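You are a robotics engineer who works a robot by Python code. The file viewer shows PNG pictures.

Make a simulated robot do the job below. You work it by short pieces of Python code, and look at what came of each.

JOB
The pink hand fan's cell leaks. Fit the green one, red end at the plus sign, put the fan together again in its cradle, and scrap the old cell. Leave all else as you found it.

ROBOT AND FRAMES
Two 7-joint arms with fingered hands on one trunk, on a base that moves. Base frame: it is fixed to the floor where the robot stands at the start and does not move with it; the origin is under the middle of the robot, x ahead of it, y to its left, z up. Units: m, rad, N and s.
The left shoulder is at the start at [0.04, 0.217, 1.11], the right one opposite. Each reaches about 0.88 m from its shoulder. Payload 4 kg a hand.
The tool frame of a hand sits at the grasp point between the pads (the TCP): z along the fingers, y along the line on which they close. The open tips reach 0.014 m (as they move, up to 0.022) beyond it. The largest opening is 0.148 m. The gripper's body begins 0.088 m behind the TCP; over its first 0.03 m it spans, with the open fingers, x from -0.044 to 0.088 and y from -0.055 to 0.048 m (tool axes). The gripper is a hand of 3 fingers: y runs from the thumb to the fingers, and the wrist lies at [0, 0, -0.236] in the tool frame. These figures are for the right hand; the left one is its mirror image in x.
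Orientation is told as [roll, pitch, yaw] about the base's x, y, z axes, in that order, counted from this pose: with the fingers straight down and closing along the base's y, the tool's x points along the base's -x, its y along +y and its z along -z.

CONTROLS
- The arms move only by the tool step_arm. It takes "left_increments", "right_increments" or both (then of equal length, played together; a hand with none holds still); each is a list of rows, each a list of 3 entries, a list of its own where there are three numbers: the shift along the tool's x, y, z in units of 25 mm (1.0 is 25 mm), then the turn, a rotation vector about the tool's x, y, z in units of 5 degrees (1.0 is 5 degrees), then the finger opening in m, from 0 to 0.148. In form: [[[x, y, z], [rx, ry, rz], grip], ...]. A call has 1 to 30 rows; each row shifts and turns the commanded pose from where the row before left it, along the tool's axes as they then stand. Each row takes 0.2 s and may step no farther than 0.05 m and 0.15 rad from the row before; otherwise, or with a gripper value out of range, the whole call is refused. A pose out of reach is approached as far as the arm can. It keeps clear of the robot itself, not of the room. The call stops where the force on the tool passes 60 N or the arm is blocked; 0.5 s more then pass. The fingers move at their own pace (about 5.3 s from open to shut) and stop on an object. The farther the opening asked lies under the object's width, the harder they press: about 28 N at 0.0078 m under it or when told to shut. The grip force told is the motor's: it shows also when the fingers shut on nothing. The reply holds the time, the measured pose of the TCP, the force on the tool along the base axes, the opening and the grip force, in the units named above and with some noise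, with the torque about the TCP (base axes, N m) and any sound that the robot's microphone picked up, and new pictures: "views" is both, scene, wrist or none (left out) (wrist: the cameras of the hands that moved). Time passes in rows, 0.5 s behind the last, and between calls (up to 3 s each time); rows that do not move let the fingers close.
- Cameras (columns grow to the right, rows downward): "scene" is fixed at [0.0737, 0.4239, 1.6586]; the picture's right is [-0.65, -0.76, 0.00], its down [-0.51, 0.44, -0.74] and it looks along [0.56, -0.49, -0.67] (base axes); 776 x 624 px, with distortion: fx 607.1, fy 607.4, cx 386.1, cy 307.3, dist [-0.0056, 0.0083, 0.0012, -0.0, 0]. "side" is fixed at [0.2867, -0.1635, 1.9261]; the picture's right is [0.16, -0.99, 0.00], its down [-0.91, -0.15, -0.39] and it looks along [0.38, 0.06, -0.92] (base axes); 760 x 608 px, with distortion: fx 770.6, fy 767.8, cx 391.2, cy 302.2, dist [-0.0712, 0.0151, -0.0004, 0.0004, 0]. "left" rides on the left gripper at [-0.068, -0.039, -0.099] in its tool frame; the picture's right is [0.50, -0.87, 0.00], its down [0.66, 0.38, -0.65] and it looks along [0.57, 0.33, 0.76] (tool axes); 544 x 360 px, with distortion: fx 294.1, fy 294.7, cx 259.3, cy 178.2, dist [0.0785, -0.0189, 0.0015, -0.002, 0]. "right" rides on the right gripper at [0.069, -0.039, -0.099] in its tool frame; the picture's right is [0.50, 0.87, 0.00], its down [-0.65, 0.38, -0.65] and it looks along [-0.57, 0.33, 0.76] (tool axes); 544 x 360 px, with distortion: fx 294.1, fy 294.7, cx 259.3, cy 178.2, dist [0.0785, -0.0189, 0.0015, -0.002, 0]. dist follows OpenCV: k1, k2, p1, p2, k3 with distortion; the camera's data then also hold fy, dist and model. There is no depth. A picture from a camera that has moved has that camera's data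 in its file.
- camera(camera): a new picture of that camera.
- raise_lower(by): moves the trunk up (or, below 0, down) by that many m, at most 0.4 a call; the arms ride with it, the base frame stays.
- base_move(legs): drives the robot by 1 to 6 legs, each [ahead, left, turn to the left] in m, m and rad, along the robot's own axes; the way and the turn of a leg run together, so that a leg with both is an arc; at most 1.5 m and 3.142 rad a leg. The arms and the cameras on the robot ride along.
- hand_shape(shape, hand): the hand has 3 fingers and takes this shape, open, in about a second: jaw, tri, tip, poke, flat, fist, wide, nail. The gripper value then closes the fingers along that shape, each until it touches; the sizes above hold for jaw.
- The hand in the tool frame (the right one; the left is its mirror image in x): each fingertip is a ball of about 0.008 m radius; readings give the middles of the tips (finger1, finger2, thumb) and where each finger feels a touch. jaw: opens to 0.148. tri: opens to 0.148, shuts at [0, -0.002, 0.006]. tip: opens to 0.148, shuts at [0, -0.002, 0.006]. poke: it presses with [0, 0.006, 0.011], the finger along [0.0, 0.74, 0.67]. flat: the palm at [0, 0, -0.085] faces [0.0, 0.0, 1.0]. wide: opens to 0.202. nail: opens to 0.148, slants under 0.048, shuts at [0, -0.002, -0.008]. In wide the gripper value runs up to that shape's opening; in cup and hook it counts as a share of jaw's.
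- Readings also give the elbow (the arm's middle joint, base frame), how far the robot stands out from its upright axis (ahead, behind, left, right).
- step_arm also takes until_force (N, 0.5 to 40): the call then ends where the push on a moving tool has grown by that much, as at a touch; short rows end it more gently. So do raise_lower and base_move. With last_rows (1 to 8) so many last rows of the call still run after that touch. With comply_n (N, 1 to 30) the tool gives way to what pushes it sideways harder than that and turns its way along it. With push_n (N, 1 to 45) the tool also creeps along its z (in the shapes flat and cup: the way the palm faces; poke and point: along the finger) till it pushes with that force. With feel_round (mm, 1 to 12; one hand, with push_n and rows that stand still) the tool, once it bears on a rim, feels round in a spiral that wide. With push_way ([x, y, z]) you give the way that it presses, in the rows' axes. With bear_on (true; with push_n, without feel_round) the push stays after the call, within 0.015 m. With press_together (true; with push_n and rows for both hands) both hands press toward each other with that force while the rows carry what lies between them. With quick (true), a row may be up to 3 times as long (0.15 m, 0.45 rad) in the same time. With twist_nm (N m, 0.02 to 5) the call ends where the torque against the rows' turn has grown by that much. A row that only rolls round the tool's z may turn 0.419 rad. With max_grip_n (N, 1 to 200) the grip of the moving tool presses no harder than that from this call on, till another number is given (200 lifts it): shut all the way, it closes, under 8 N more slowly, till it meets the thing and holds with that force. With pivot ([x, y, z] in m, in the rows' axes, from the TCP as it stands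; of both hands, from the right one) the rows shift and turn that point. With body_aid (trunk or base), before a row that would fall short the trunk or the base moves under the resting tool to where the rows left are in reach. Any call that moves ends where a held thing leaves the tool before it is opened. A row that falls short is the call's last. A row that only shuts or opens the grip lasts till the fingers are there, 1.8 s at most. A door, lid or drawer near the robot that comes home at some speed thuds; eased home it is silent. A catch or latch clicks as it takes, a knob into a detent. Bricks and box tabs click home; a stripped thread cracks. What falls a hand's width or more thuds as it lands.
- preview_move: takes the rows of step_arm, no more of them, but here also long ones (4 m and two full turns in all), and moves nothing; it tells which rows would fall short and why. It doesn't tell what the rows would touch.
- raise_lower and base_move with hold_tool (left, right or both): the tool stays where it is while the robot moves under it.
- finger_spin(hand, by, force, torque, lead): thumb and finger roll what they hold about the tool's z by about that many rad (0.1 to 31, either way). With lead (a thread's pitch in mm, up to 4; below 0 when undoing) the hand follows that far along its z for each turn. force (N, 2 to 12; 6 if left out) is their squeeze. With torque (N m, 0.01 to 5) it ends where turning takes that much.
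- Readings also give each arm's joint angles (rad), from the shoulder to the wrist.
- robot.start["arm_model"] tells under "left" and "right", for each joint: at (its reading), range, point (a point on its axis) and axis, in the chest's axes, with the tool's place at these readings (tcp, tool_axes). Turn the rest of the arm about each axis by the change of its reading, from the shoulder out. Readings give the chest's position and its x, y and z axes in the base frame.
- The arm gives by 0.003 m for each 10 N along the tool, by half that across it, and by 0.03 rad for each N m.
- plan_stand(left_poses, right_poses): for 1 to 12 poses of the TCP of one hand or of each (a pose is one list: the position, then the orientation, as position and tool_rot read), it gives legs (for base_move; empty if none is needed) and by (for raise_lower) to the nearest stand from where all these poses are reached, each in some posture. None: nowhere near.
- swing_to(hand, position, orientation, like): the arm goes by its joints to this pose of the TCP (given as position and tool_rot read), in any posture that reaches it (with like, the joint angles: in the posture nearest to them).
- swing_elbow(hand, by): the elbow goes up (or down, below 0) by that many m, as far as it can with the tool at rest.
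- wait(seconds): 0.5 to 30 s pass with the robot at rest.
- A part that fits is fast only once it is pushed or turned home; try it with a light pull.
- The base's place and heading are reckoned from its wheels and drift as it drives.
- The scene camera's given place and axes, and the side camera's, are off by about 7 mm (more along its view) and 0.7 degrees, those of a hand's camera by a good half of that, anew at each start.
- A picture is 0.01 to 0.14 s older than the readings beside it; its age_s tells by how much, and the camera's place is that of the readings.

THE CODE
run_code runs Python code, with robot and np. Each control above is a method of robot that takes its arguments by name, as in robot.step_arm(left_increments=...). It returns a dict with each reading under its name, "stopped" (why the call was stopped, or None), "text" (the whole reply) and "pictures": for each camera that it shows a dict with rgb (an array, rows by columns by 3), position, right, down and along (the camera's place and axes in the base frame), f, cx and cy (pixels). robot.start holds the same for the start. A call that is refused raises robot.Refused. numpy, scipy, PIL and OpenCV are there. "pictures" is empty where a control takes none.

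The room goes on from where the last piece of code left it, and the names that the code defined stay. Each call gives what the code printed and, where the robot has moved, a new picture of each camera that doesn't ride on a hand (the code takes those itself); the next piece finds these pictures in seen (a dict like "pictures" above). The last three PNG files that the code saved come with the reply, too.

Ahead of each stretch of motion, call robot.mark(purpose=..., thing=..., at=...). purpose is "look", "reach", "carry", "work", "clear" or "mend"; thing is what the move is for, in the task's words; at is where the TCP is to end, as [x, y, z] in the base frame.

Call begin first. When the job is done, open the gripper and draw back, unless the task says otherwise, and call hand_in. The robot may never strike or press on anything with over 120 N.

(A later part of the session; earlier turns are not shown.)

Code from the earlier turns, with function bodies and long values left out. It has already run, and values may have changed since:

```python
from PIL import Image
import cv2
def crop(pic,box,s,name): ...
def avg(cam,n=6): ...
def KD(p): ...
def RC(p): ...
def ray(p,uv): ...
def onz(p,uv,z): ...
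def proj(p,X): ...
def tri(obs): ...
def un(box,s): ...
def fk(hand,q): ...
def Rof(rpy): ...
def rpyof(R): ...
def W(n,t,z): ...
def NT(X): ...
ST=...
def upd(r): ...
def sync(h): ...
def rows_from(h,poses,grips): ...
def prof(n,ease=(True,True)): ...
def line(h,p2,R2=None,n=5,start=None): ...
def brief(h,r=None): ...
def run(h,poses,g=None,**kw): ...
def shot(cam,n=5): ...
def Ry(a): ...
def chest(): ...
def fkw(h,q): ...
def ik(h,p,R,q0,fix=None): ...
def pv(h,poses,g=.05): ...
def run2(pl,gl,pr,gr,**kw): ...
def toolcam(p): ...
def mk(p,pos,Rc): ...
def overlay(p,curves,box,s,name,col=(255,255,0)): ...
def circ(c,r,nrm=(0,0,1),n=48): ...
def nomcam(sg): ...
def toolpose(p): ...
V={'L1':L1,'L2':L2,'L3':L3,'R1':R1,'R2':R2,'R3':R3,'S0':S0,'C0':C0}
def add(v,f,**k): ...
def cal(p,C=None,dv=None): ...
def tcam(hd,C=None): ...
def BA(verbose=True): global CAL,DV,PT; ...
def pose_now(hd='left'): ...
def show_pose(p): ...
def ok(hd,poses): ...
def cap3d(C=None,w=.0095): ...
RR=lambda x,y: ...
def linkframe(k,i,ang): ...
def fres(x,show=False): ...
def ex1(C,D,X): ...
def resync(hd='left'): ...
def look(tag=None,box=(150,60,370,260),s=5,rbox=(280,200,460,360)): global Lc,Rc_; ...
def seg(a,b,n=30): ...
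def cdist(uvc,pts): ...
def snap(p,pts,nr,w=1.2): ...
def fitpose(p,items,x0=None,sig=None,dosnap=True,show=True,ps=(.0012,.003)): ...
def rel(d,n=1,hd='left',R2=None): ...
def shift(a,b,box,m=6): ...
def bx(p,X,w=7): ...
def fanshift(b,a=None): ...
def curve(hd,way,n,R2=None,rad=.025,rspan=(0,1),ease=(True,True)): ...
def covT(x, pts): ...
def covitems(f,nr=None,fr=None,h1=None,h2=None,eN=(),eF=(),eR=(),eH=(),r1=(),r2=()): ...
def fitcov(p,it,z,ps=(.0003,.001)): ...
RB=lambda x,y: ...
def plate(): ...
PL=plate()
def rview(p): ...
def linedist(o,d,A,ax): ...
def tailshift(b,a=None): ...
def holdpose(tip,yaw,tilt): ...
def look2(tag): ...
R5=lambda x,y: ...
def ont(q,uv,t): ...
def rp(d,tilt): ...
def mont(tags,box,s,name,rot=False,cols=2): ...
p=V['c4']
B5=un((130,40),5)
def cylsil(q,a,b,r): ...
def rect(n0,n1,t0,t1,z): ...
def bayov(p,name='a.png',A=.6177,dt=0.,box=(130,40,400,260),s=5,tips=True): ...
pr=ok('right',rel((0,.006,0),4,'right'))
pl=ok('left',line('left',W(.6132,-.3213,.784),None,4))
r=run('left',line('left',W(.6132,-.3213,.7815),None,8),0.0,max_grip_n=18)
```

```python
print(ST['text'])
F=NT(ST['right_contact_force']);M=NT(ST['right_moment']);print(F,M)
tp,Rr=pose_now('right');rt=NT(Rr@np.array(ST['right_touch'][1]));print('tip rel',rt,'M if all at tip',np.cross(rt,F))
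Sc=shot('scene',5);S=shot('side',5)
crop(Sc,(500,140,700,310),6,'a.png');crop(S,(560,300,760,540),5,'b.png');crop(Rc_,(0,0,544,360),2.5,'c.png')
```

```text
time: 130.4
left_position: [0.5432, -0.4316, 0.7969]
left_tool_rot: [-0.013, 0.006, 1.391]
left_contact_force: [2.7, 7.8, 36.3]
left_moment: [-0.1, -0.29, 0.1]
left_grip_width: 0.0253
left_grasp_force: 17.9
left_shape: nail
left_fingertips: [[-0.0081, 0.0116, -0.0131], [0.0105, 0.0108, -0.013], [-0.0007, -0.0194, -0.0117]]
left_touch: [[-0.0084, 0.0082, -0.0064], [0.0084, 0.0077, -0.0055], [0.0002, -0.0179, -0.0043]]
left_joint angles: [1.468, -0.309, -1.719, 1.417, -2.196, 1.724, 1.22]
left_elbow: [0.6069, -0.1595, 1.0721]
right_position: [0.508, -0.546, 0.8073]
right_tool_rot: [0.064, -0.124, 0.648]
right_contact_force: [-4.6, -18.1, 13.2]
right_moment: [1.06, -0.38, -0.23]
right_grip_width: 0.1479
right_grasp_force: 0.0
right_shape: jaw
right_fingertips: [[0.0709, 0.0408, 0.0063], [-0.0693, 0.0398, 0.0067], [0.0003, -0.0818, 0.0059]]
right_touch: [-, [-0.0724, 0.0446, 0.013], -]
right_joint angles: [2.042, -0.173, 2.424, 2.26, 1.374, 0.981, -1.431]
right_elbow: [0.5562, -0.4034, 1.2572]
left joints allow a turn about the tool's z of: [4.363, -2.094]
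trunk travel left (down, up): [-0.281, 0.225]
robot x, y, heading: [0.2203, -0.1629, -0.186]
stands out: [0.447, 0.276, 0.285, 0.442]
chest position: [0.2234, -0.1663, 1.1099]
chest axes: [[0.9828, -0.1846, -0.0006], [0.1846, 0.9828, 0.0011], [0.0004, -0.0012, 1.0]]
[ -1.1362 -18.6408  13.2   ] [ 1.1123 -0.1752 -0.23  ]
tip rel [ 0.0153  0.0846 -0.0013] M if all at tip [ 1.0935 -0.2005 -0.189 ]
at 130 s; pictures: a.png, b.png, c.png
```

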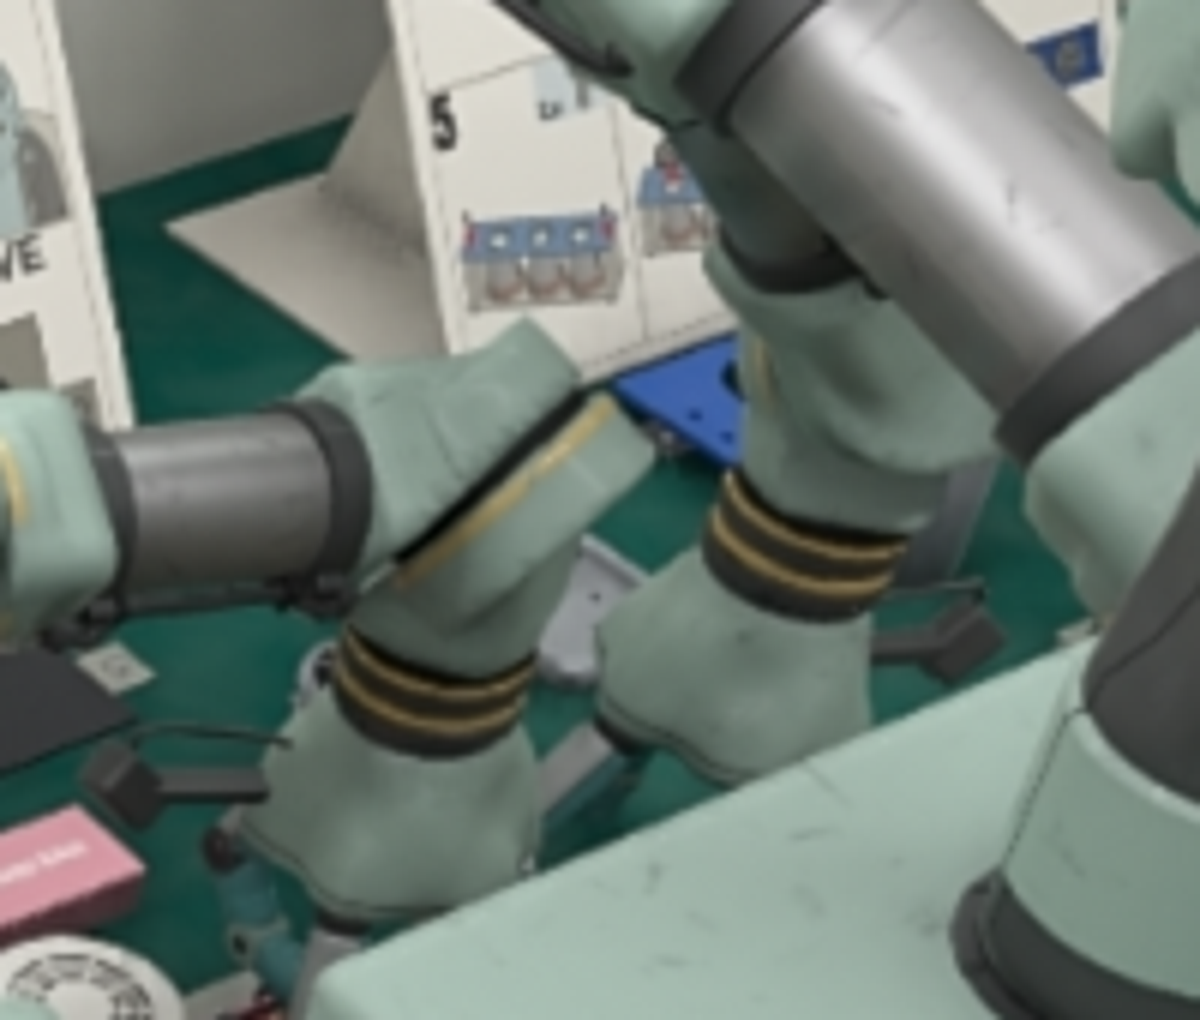

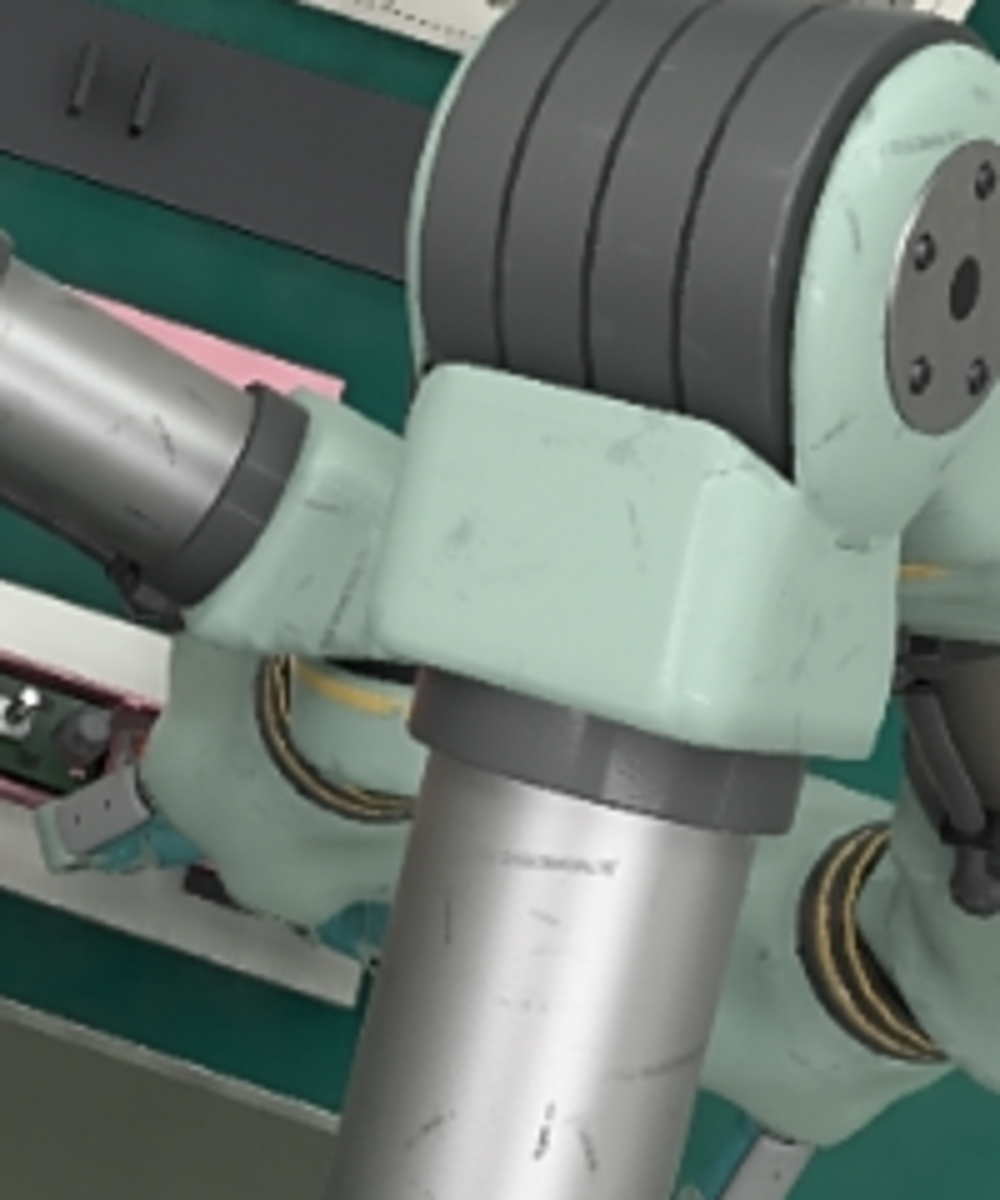

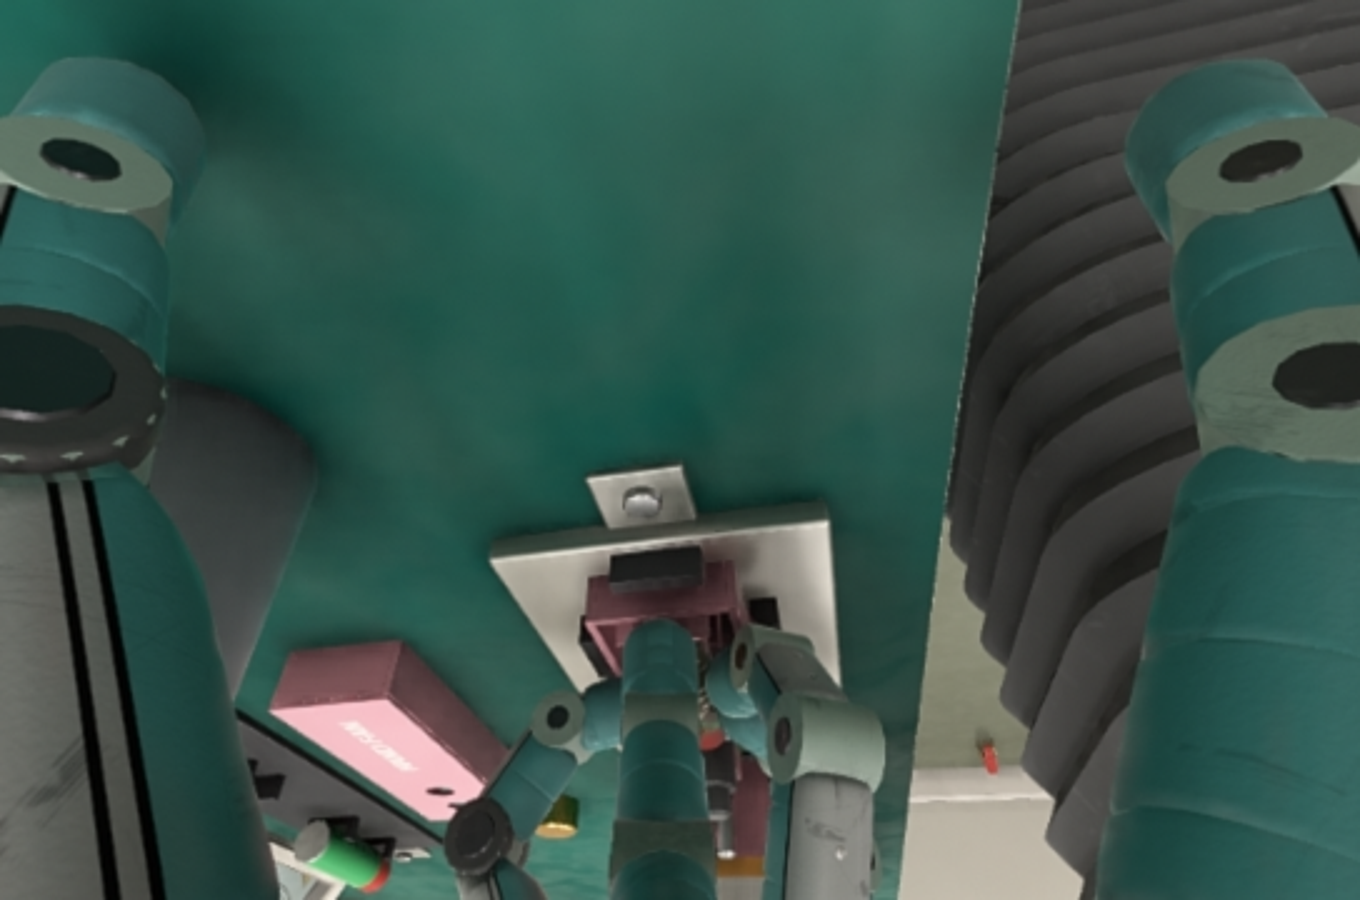

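```python
robot.mark(purpose='work',thing='old cell',at=list(W(.6138,-.3215,.808)))
pr=rel((0,-.002,-.001),6,'right')
pl=line('left',W(.6138,-.3215,.7995),None,6)
r=run2(pl,0.0,pr,.148)
print(r['left_fingertips'],r['right_fingertips'])
look2('c7')
```

```text
left t 131.9 ntz [ 0.6137 -0.3231  0.7991] cmd [ 0.6138 -0.3215  0.7995] rot [-0.005, 0.001, 1.389] F [-1.1 -0.   0.3] M [-0.03 -0.17  0.01] w 0.0192 gf 18.1 stop None
right t 131.9 ntz [ 0.6024 -0.4437  0.8052] cmd [ 0.6033 -0.4345  0.8125] rot [0.067, -0.124, 0.65] F [  0.  -18.4  11.4] M [ 1.06 -0.21 -0.25] w 0.1472 gf 0.1 stop None
    {'left_touch': [[-0.0024, 0.0062, -0.0044], [0.0052, 0.0048, -0.0052], [-0.0003, -0.0185, -0.0028]], 'right_touch': [None, [-0.0742, 0.0468, 0.0111], None], "left joints allow a turn about the tool's z of": [4.363, -2.094], "right joints allow a turn about the tool's z of": [2.443, -1.571]}
[[-0.0085, 0.0104, -0.0112], [0.0081, 0.0106, -0.0112], [-0.0003, -0.0189, -0.0098]] [[0.0709, 0.0408, 0.0063], [-0.0725, 0.0419, 0.0049], [0.0003, -0.0818, 0.0059]]
pose [ 0.6131 -0.3217  0.7991] [-0.0042 -0.0028  1.5744] cmd [ 0.6138 -0.3215  0.7995]
tips [[-0.0085, 0.0104, -0.0112], [0.0081, 0.0106, -0.0112], [-0.0003, -0.0189, -0.0098]]
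at 132 s; pictures: scene, side, a.png, b.png
```

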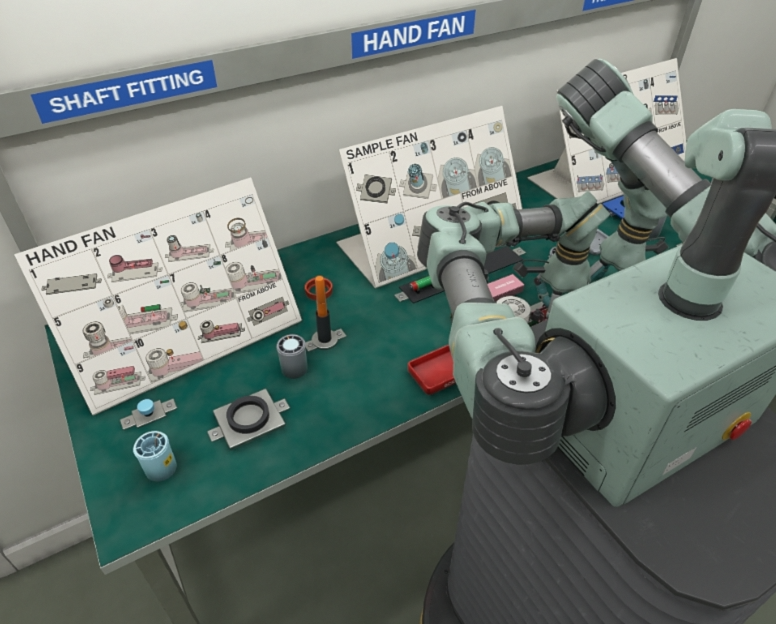

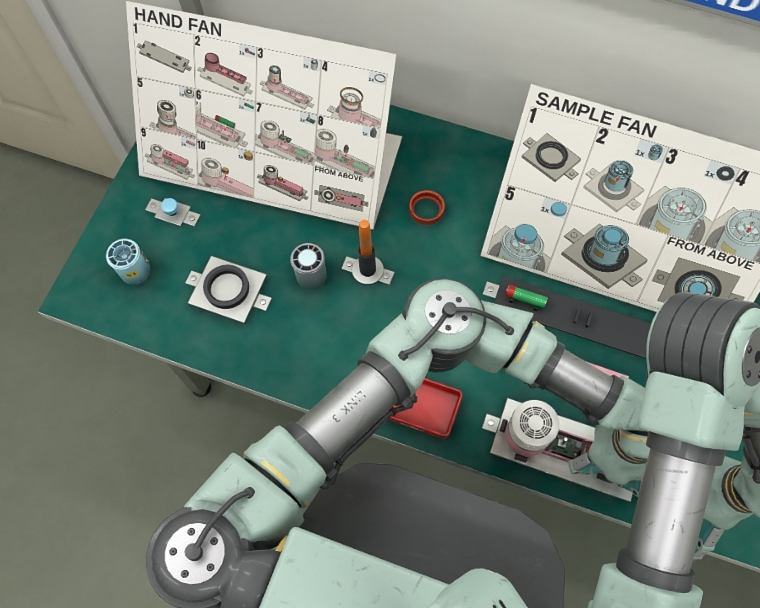

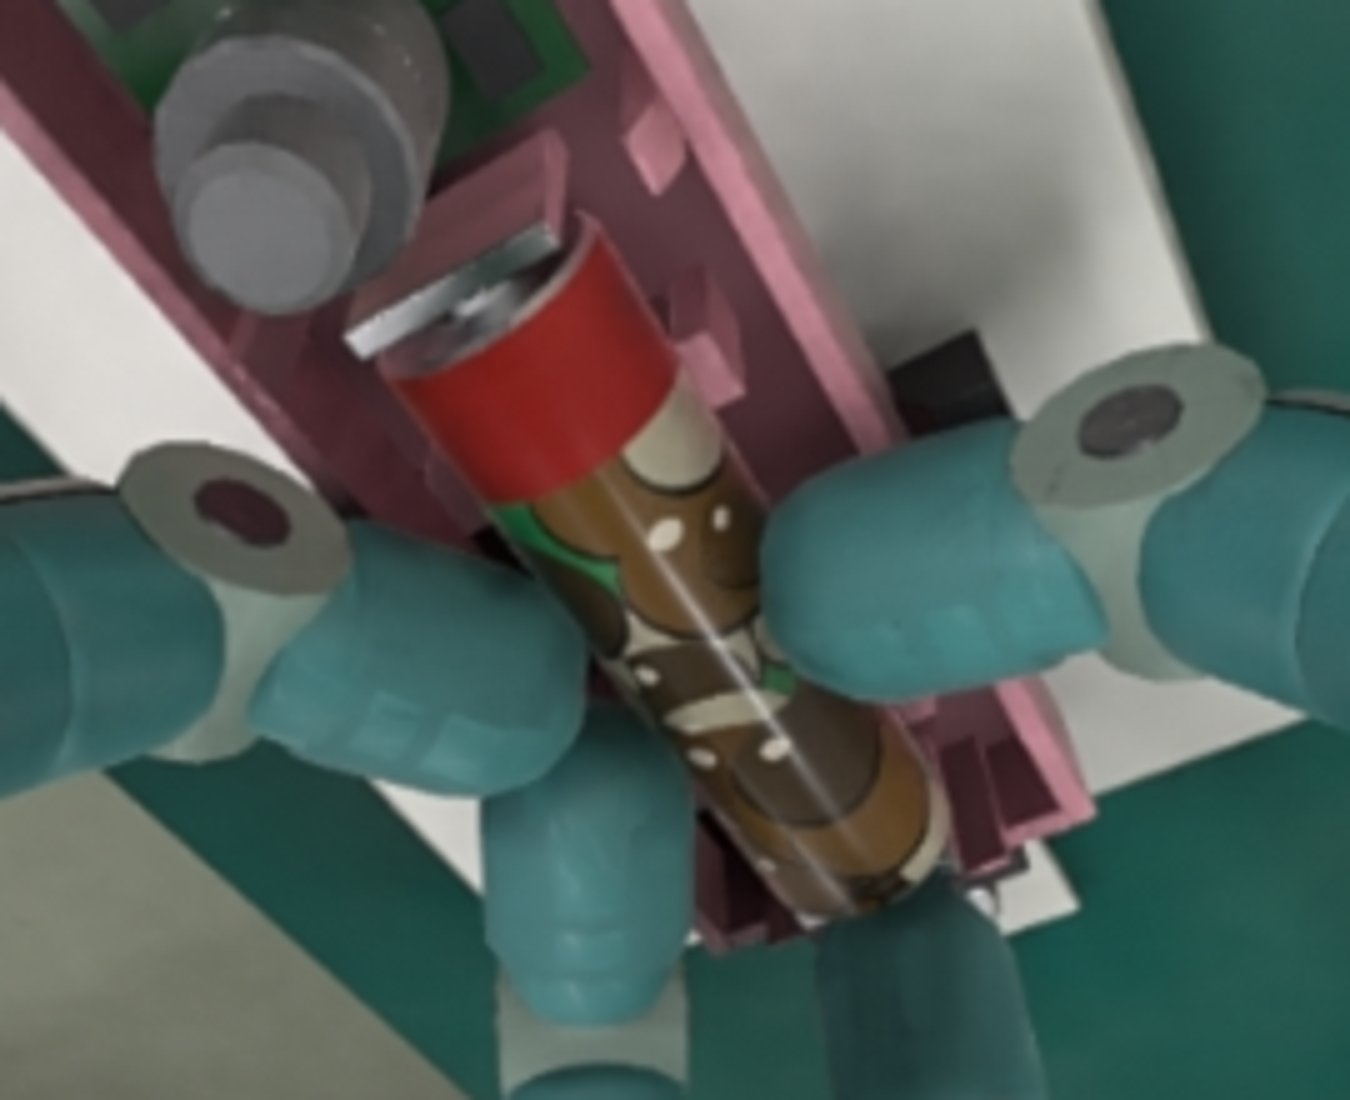

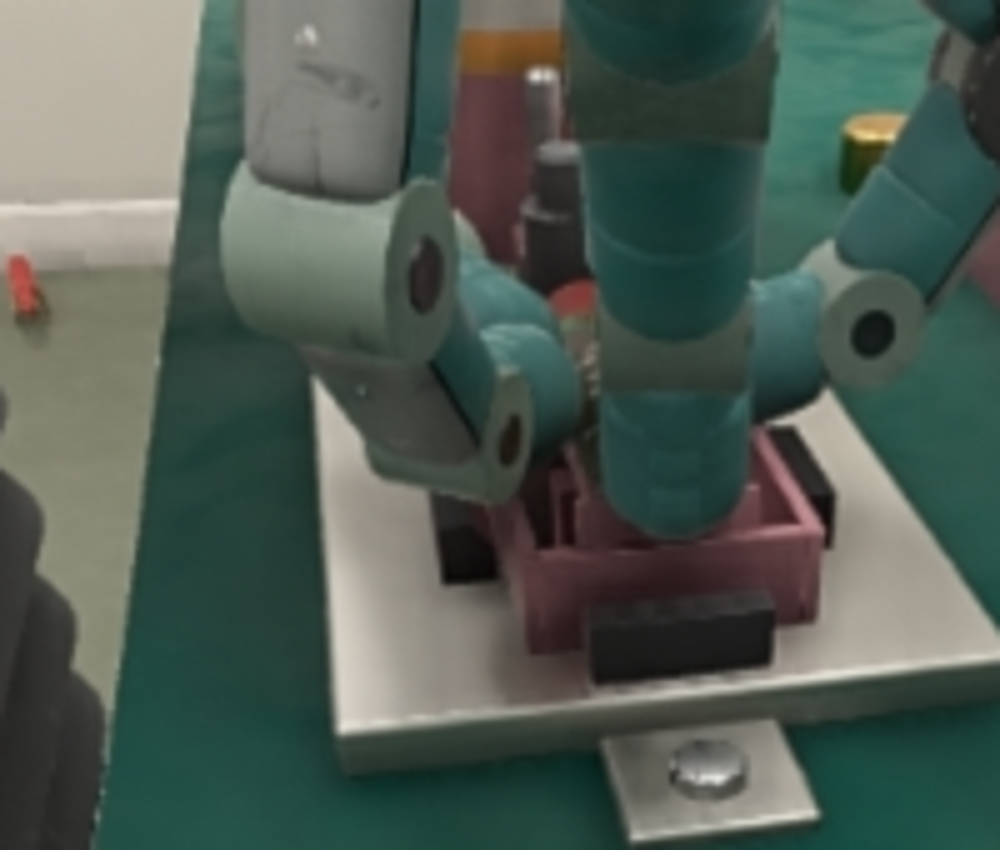

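```python
for i in range(3):
    r=run('left',rel((0,0,.003),2),0.0)
    print(r['left_fingertips'],NT(r['right_contact_force']).round(1))
    if r.get('heard') or r['left_contact_force'][2]>-1.5-2*i or r['left_grasp_force']<14: break
look2('c8')
```

```text
left t 133.4 ntz [ 0.6136 -0.3225  0.8037] cmd [ 0.6138 -0.3215  0.8025] rot [0.0, 0.002, 1.387] F [-0.  -0.3  4.6] M [-0.02 -0.02 -0.04] w 0.01 gf 18.0 stop None
    {'left_touch': [None, [0.0014, 0.003, -0.0062], [-0.0003, -0.0135, 0.0021]], 'right_touch': [None, [-0.0752, 0.0452, 0.0123], None], "left joints allow a turn about the tool's z of": [4.363, -2.094]}
[[-0.0058, 0.0049, -0.0132], [0.0058, 0.0059, -0.0122], [0.0003, -0.0179, -0.0053]] [ -0.6 -17.6  13.3]
pose [ 0.6127 -0.322   0.8032] [-0.0021 -0.0012  1.5736] cmd [ 0.6138 -0.3215  0.8025]
tips [[-0.0058, 0.0049, -0.0132], [0.0058, 0.0059, -0.0122], [0.0003, -0.0179, -0.0053]]
at 133 s; pictures: scene, side, a.png, b.png
```

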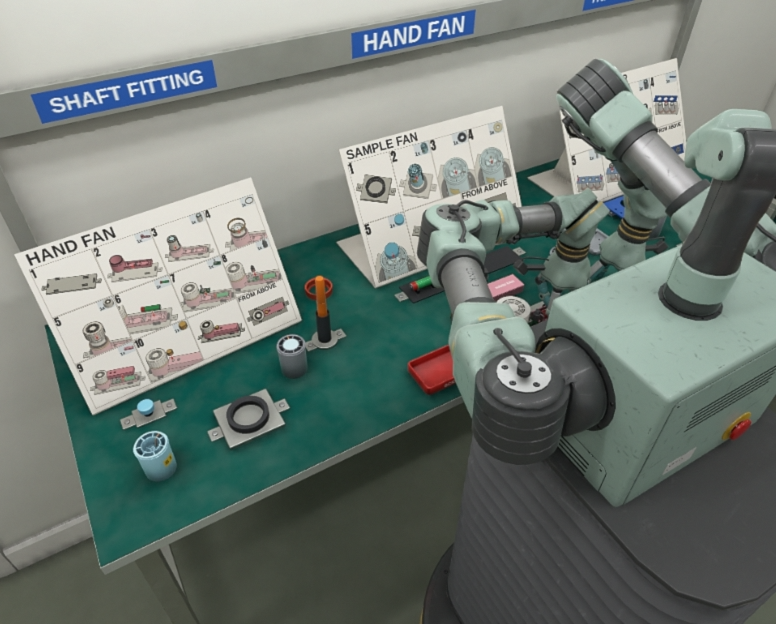

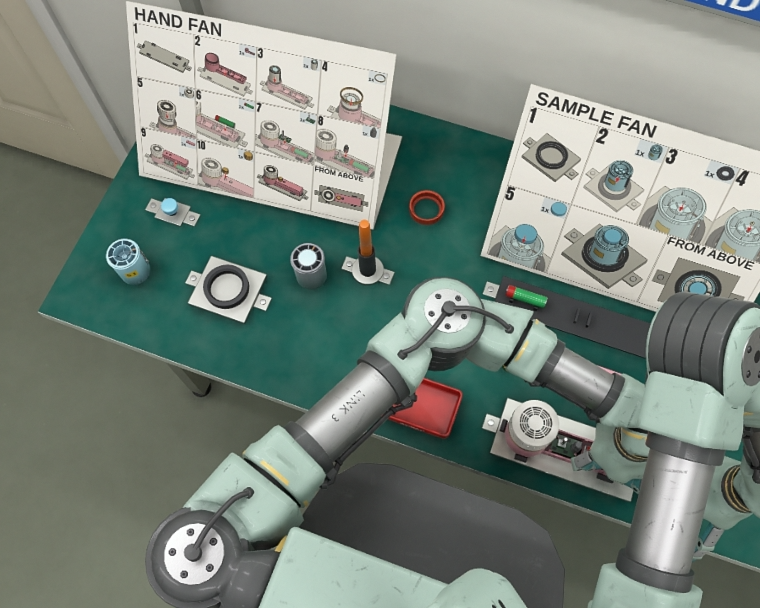

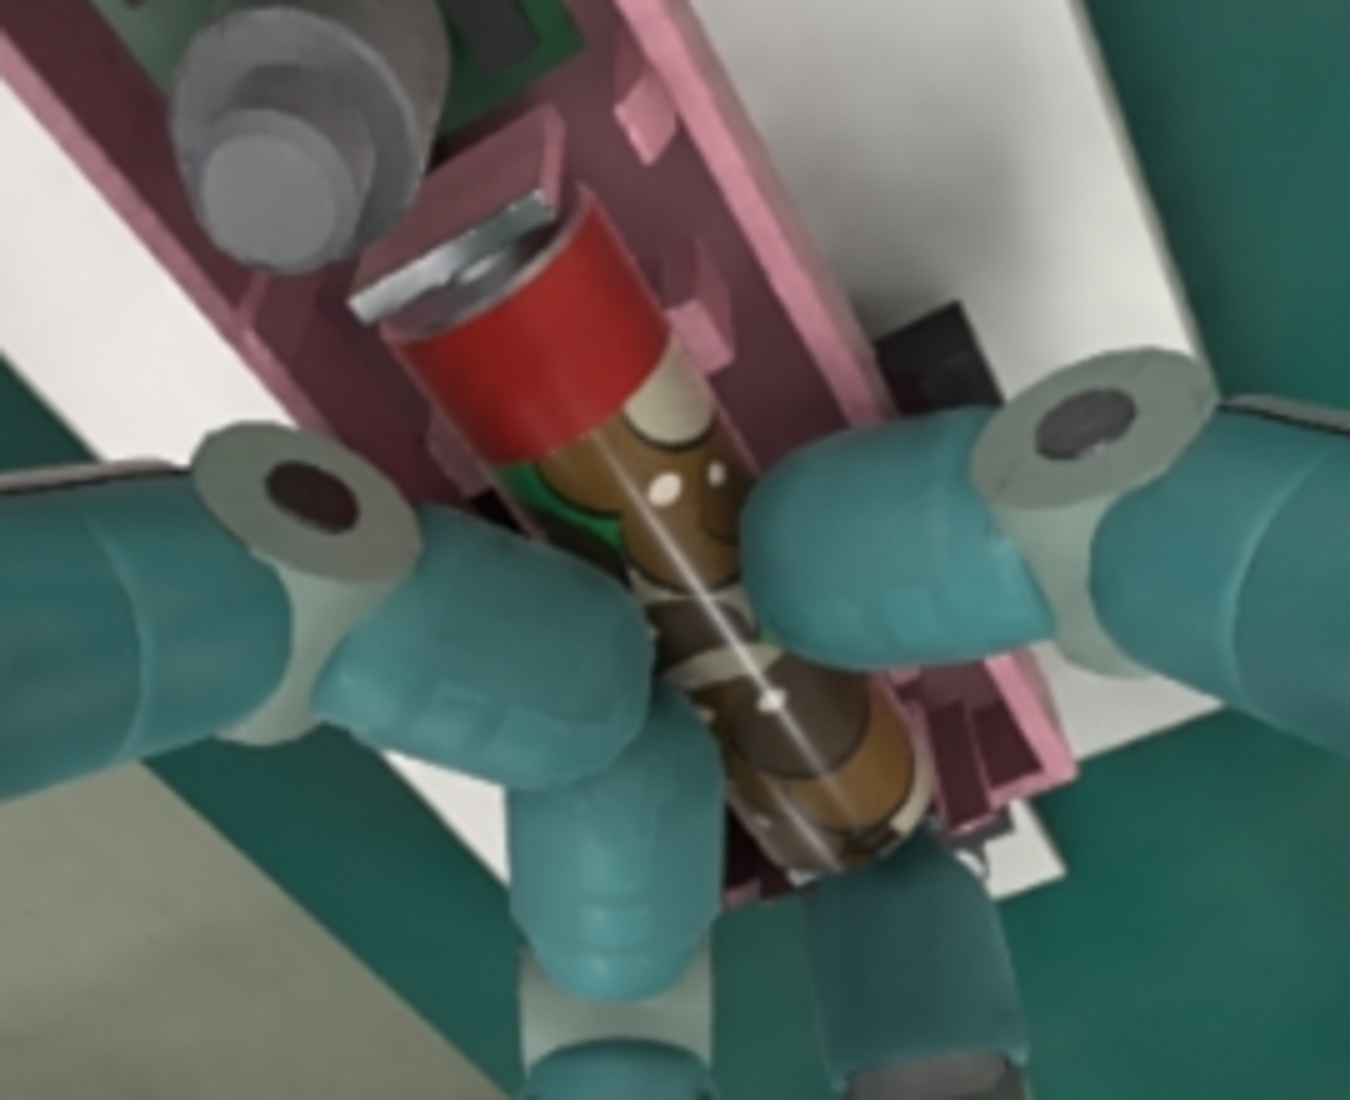

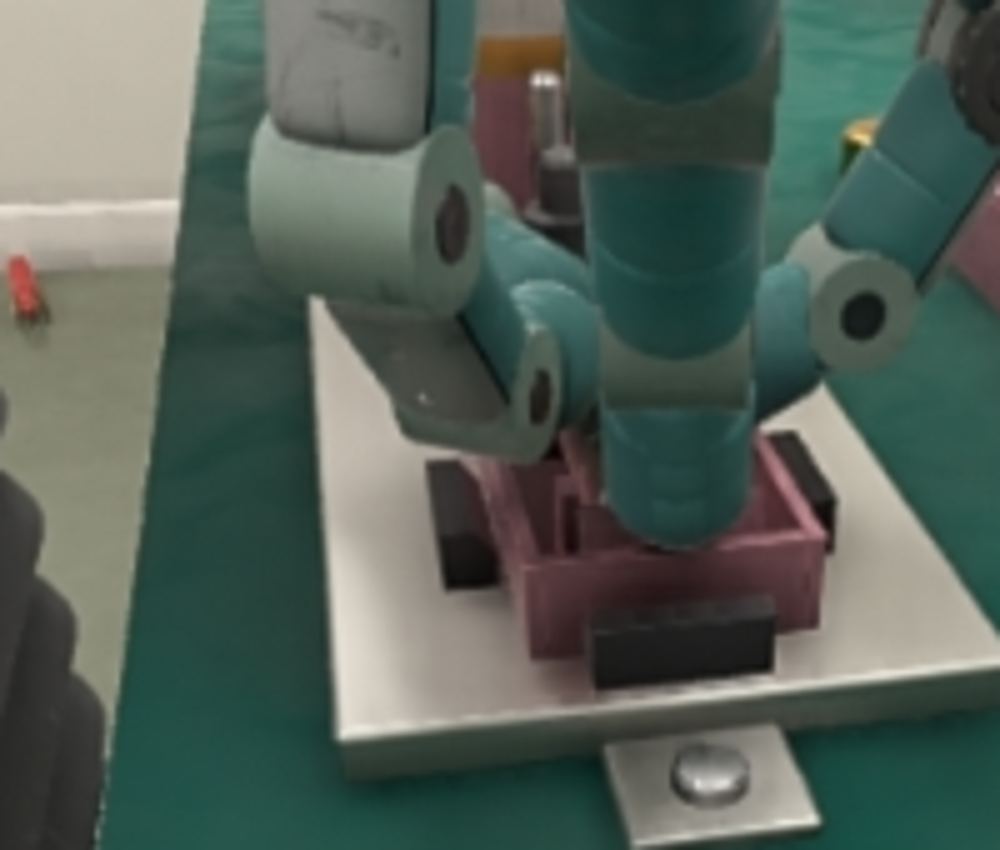

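```python
def ortho(p,z=.808,n0=.590,n1=.646,t0=-.372,t1=-.278,s=8000,cyl=False,dv=None):
    q=cal(p,dv=p.get('dv') if dv is None else dv)
    ns=np.arange(n0,n1,1/s);ts=np.arange(t1,t0,-1/s);N_,T_=np.meshgrid(ns,ts)
    Z=np.full(N_.shape,.8015)
    d=N_-.6178;m=(abs(d)<.009)&(T_<-.2905)&(T_>-.3535);Z[m]=.802+np.sqrt(.009**2-d[m]**2)
    X=N_.reshape(-1,1)*W(1,0,0)+T_.reshape(-1,1)*W(0,1,0)+Z.reshape(-1,1)*W(0,0,1)
    uv=proj(q,X).reshape(*N_.shape,2).astype(np.float32)
    return cv2.remap(p['rgb'],uv[...,0],uv[...,1],cv2.INTER_CUBIC)
Image.fromarray(np.hstack([ortho(V[t]) for t in ['L25','L39','c4','c5']])).save('a.png')
Image.fromarray(np.hstack([ortho(V[t]) for t in ['c2','c6','c7','c8']])).save('b.png')
```

```text
at 133 s; pictures: a.png, b.png
```

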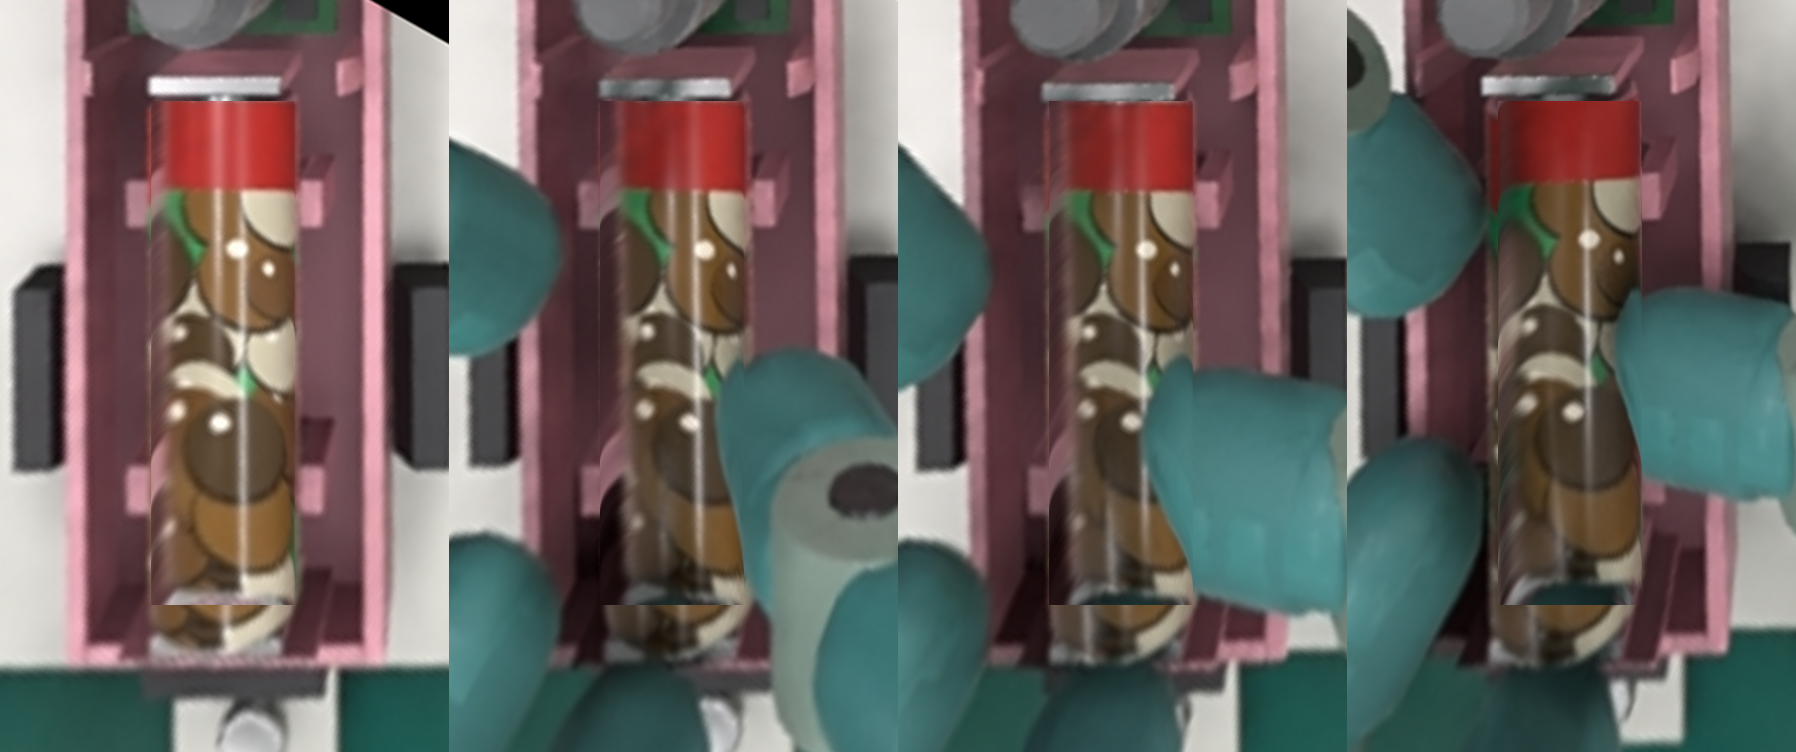

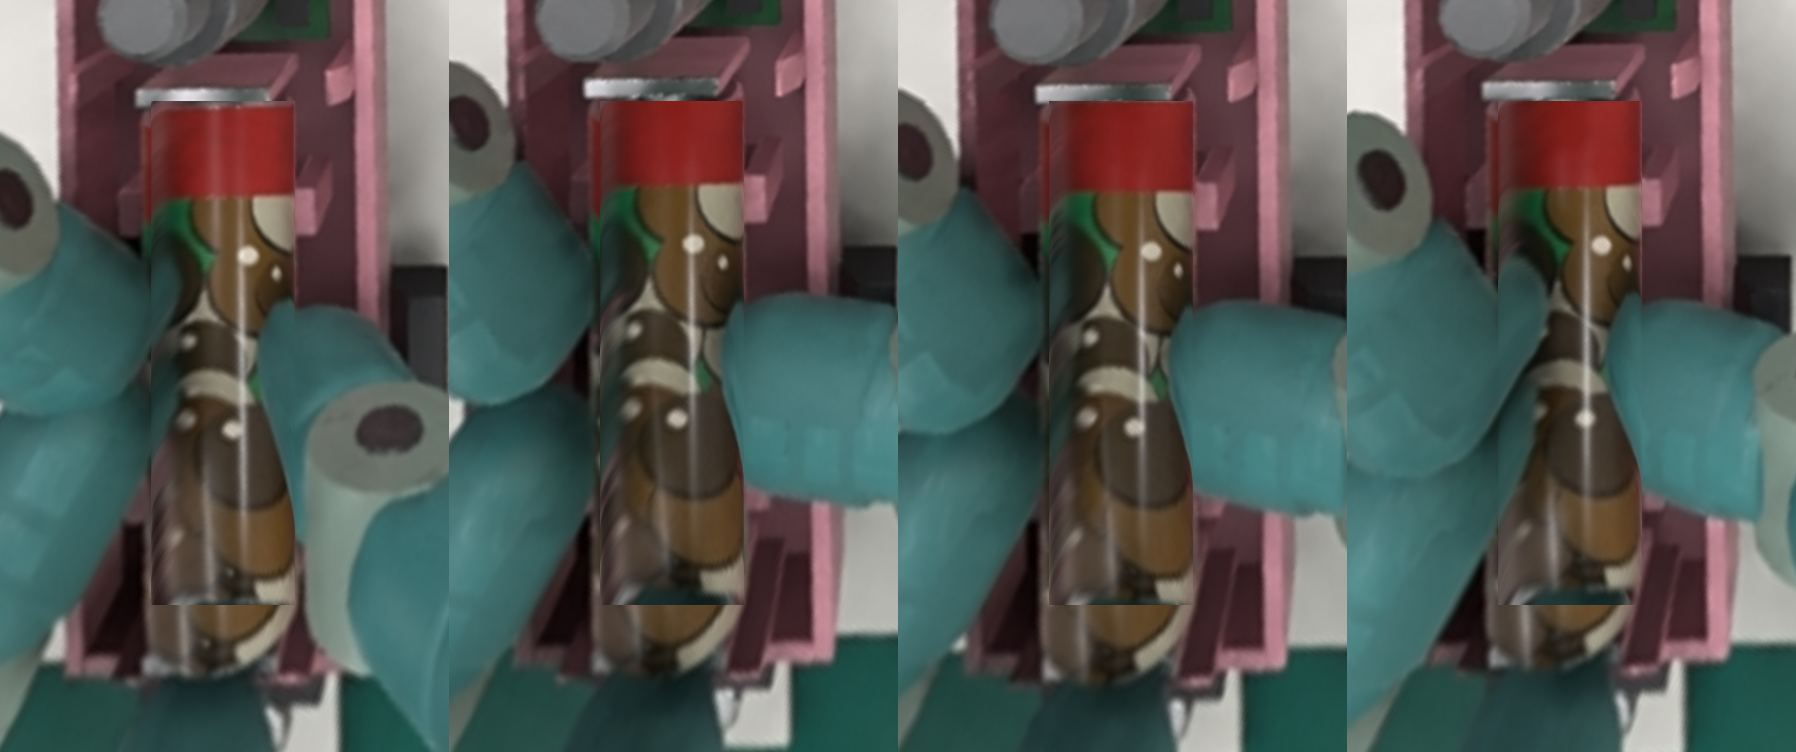

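```python
def strip(tags,name):
    ims=[]
    for t in tags:
        im=ortho(V[t],t0=-.335,t1=-.28,s=7000).copy();cv2.putText(im,t,(5,20),0,.7,(255,255,0),2);ims.append(im)
    k=4;rows=[np.hstack(ims[i:i+k]) for i in range(0,len(ims),k)]
    Image.fromarray(np.vstack(rows)).save(name)
strip(['L21','L22','L23','L24','L25','L26','L27','L28','L29','L30','L31','L32'],'a.png')
strip(['L33','L34','L35','L36','L37','L38','L39','L40','L41','L42','c3','c4'],'b.png')
```

```text
at 133 s; pictures: a.png, b.png
```

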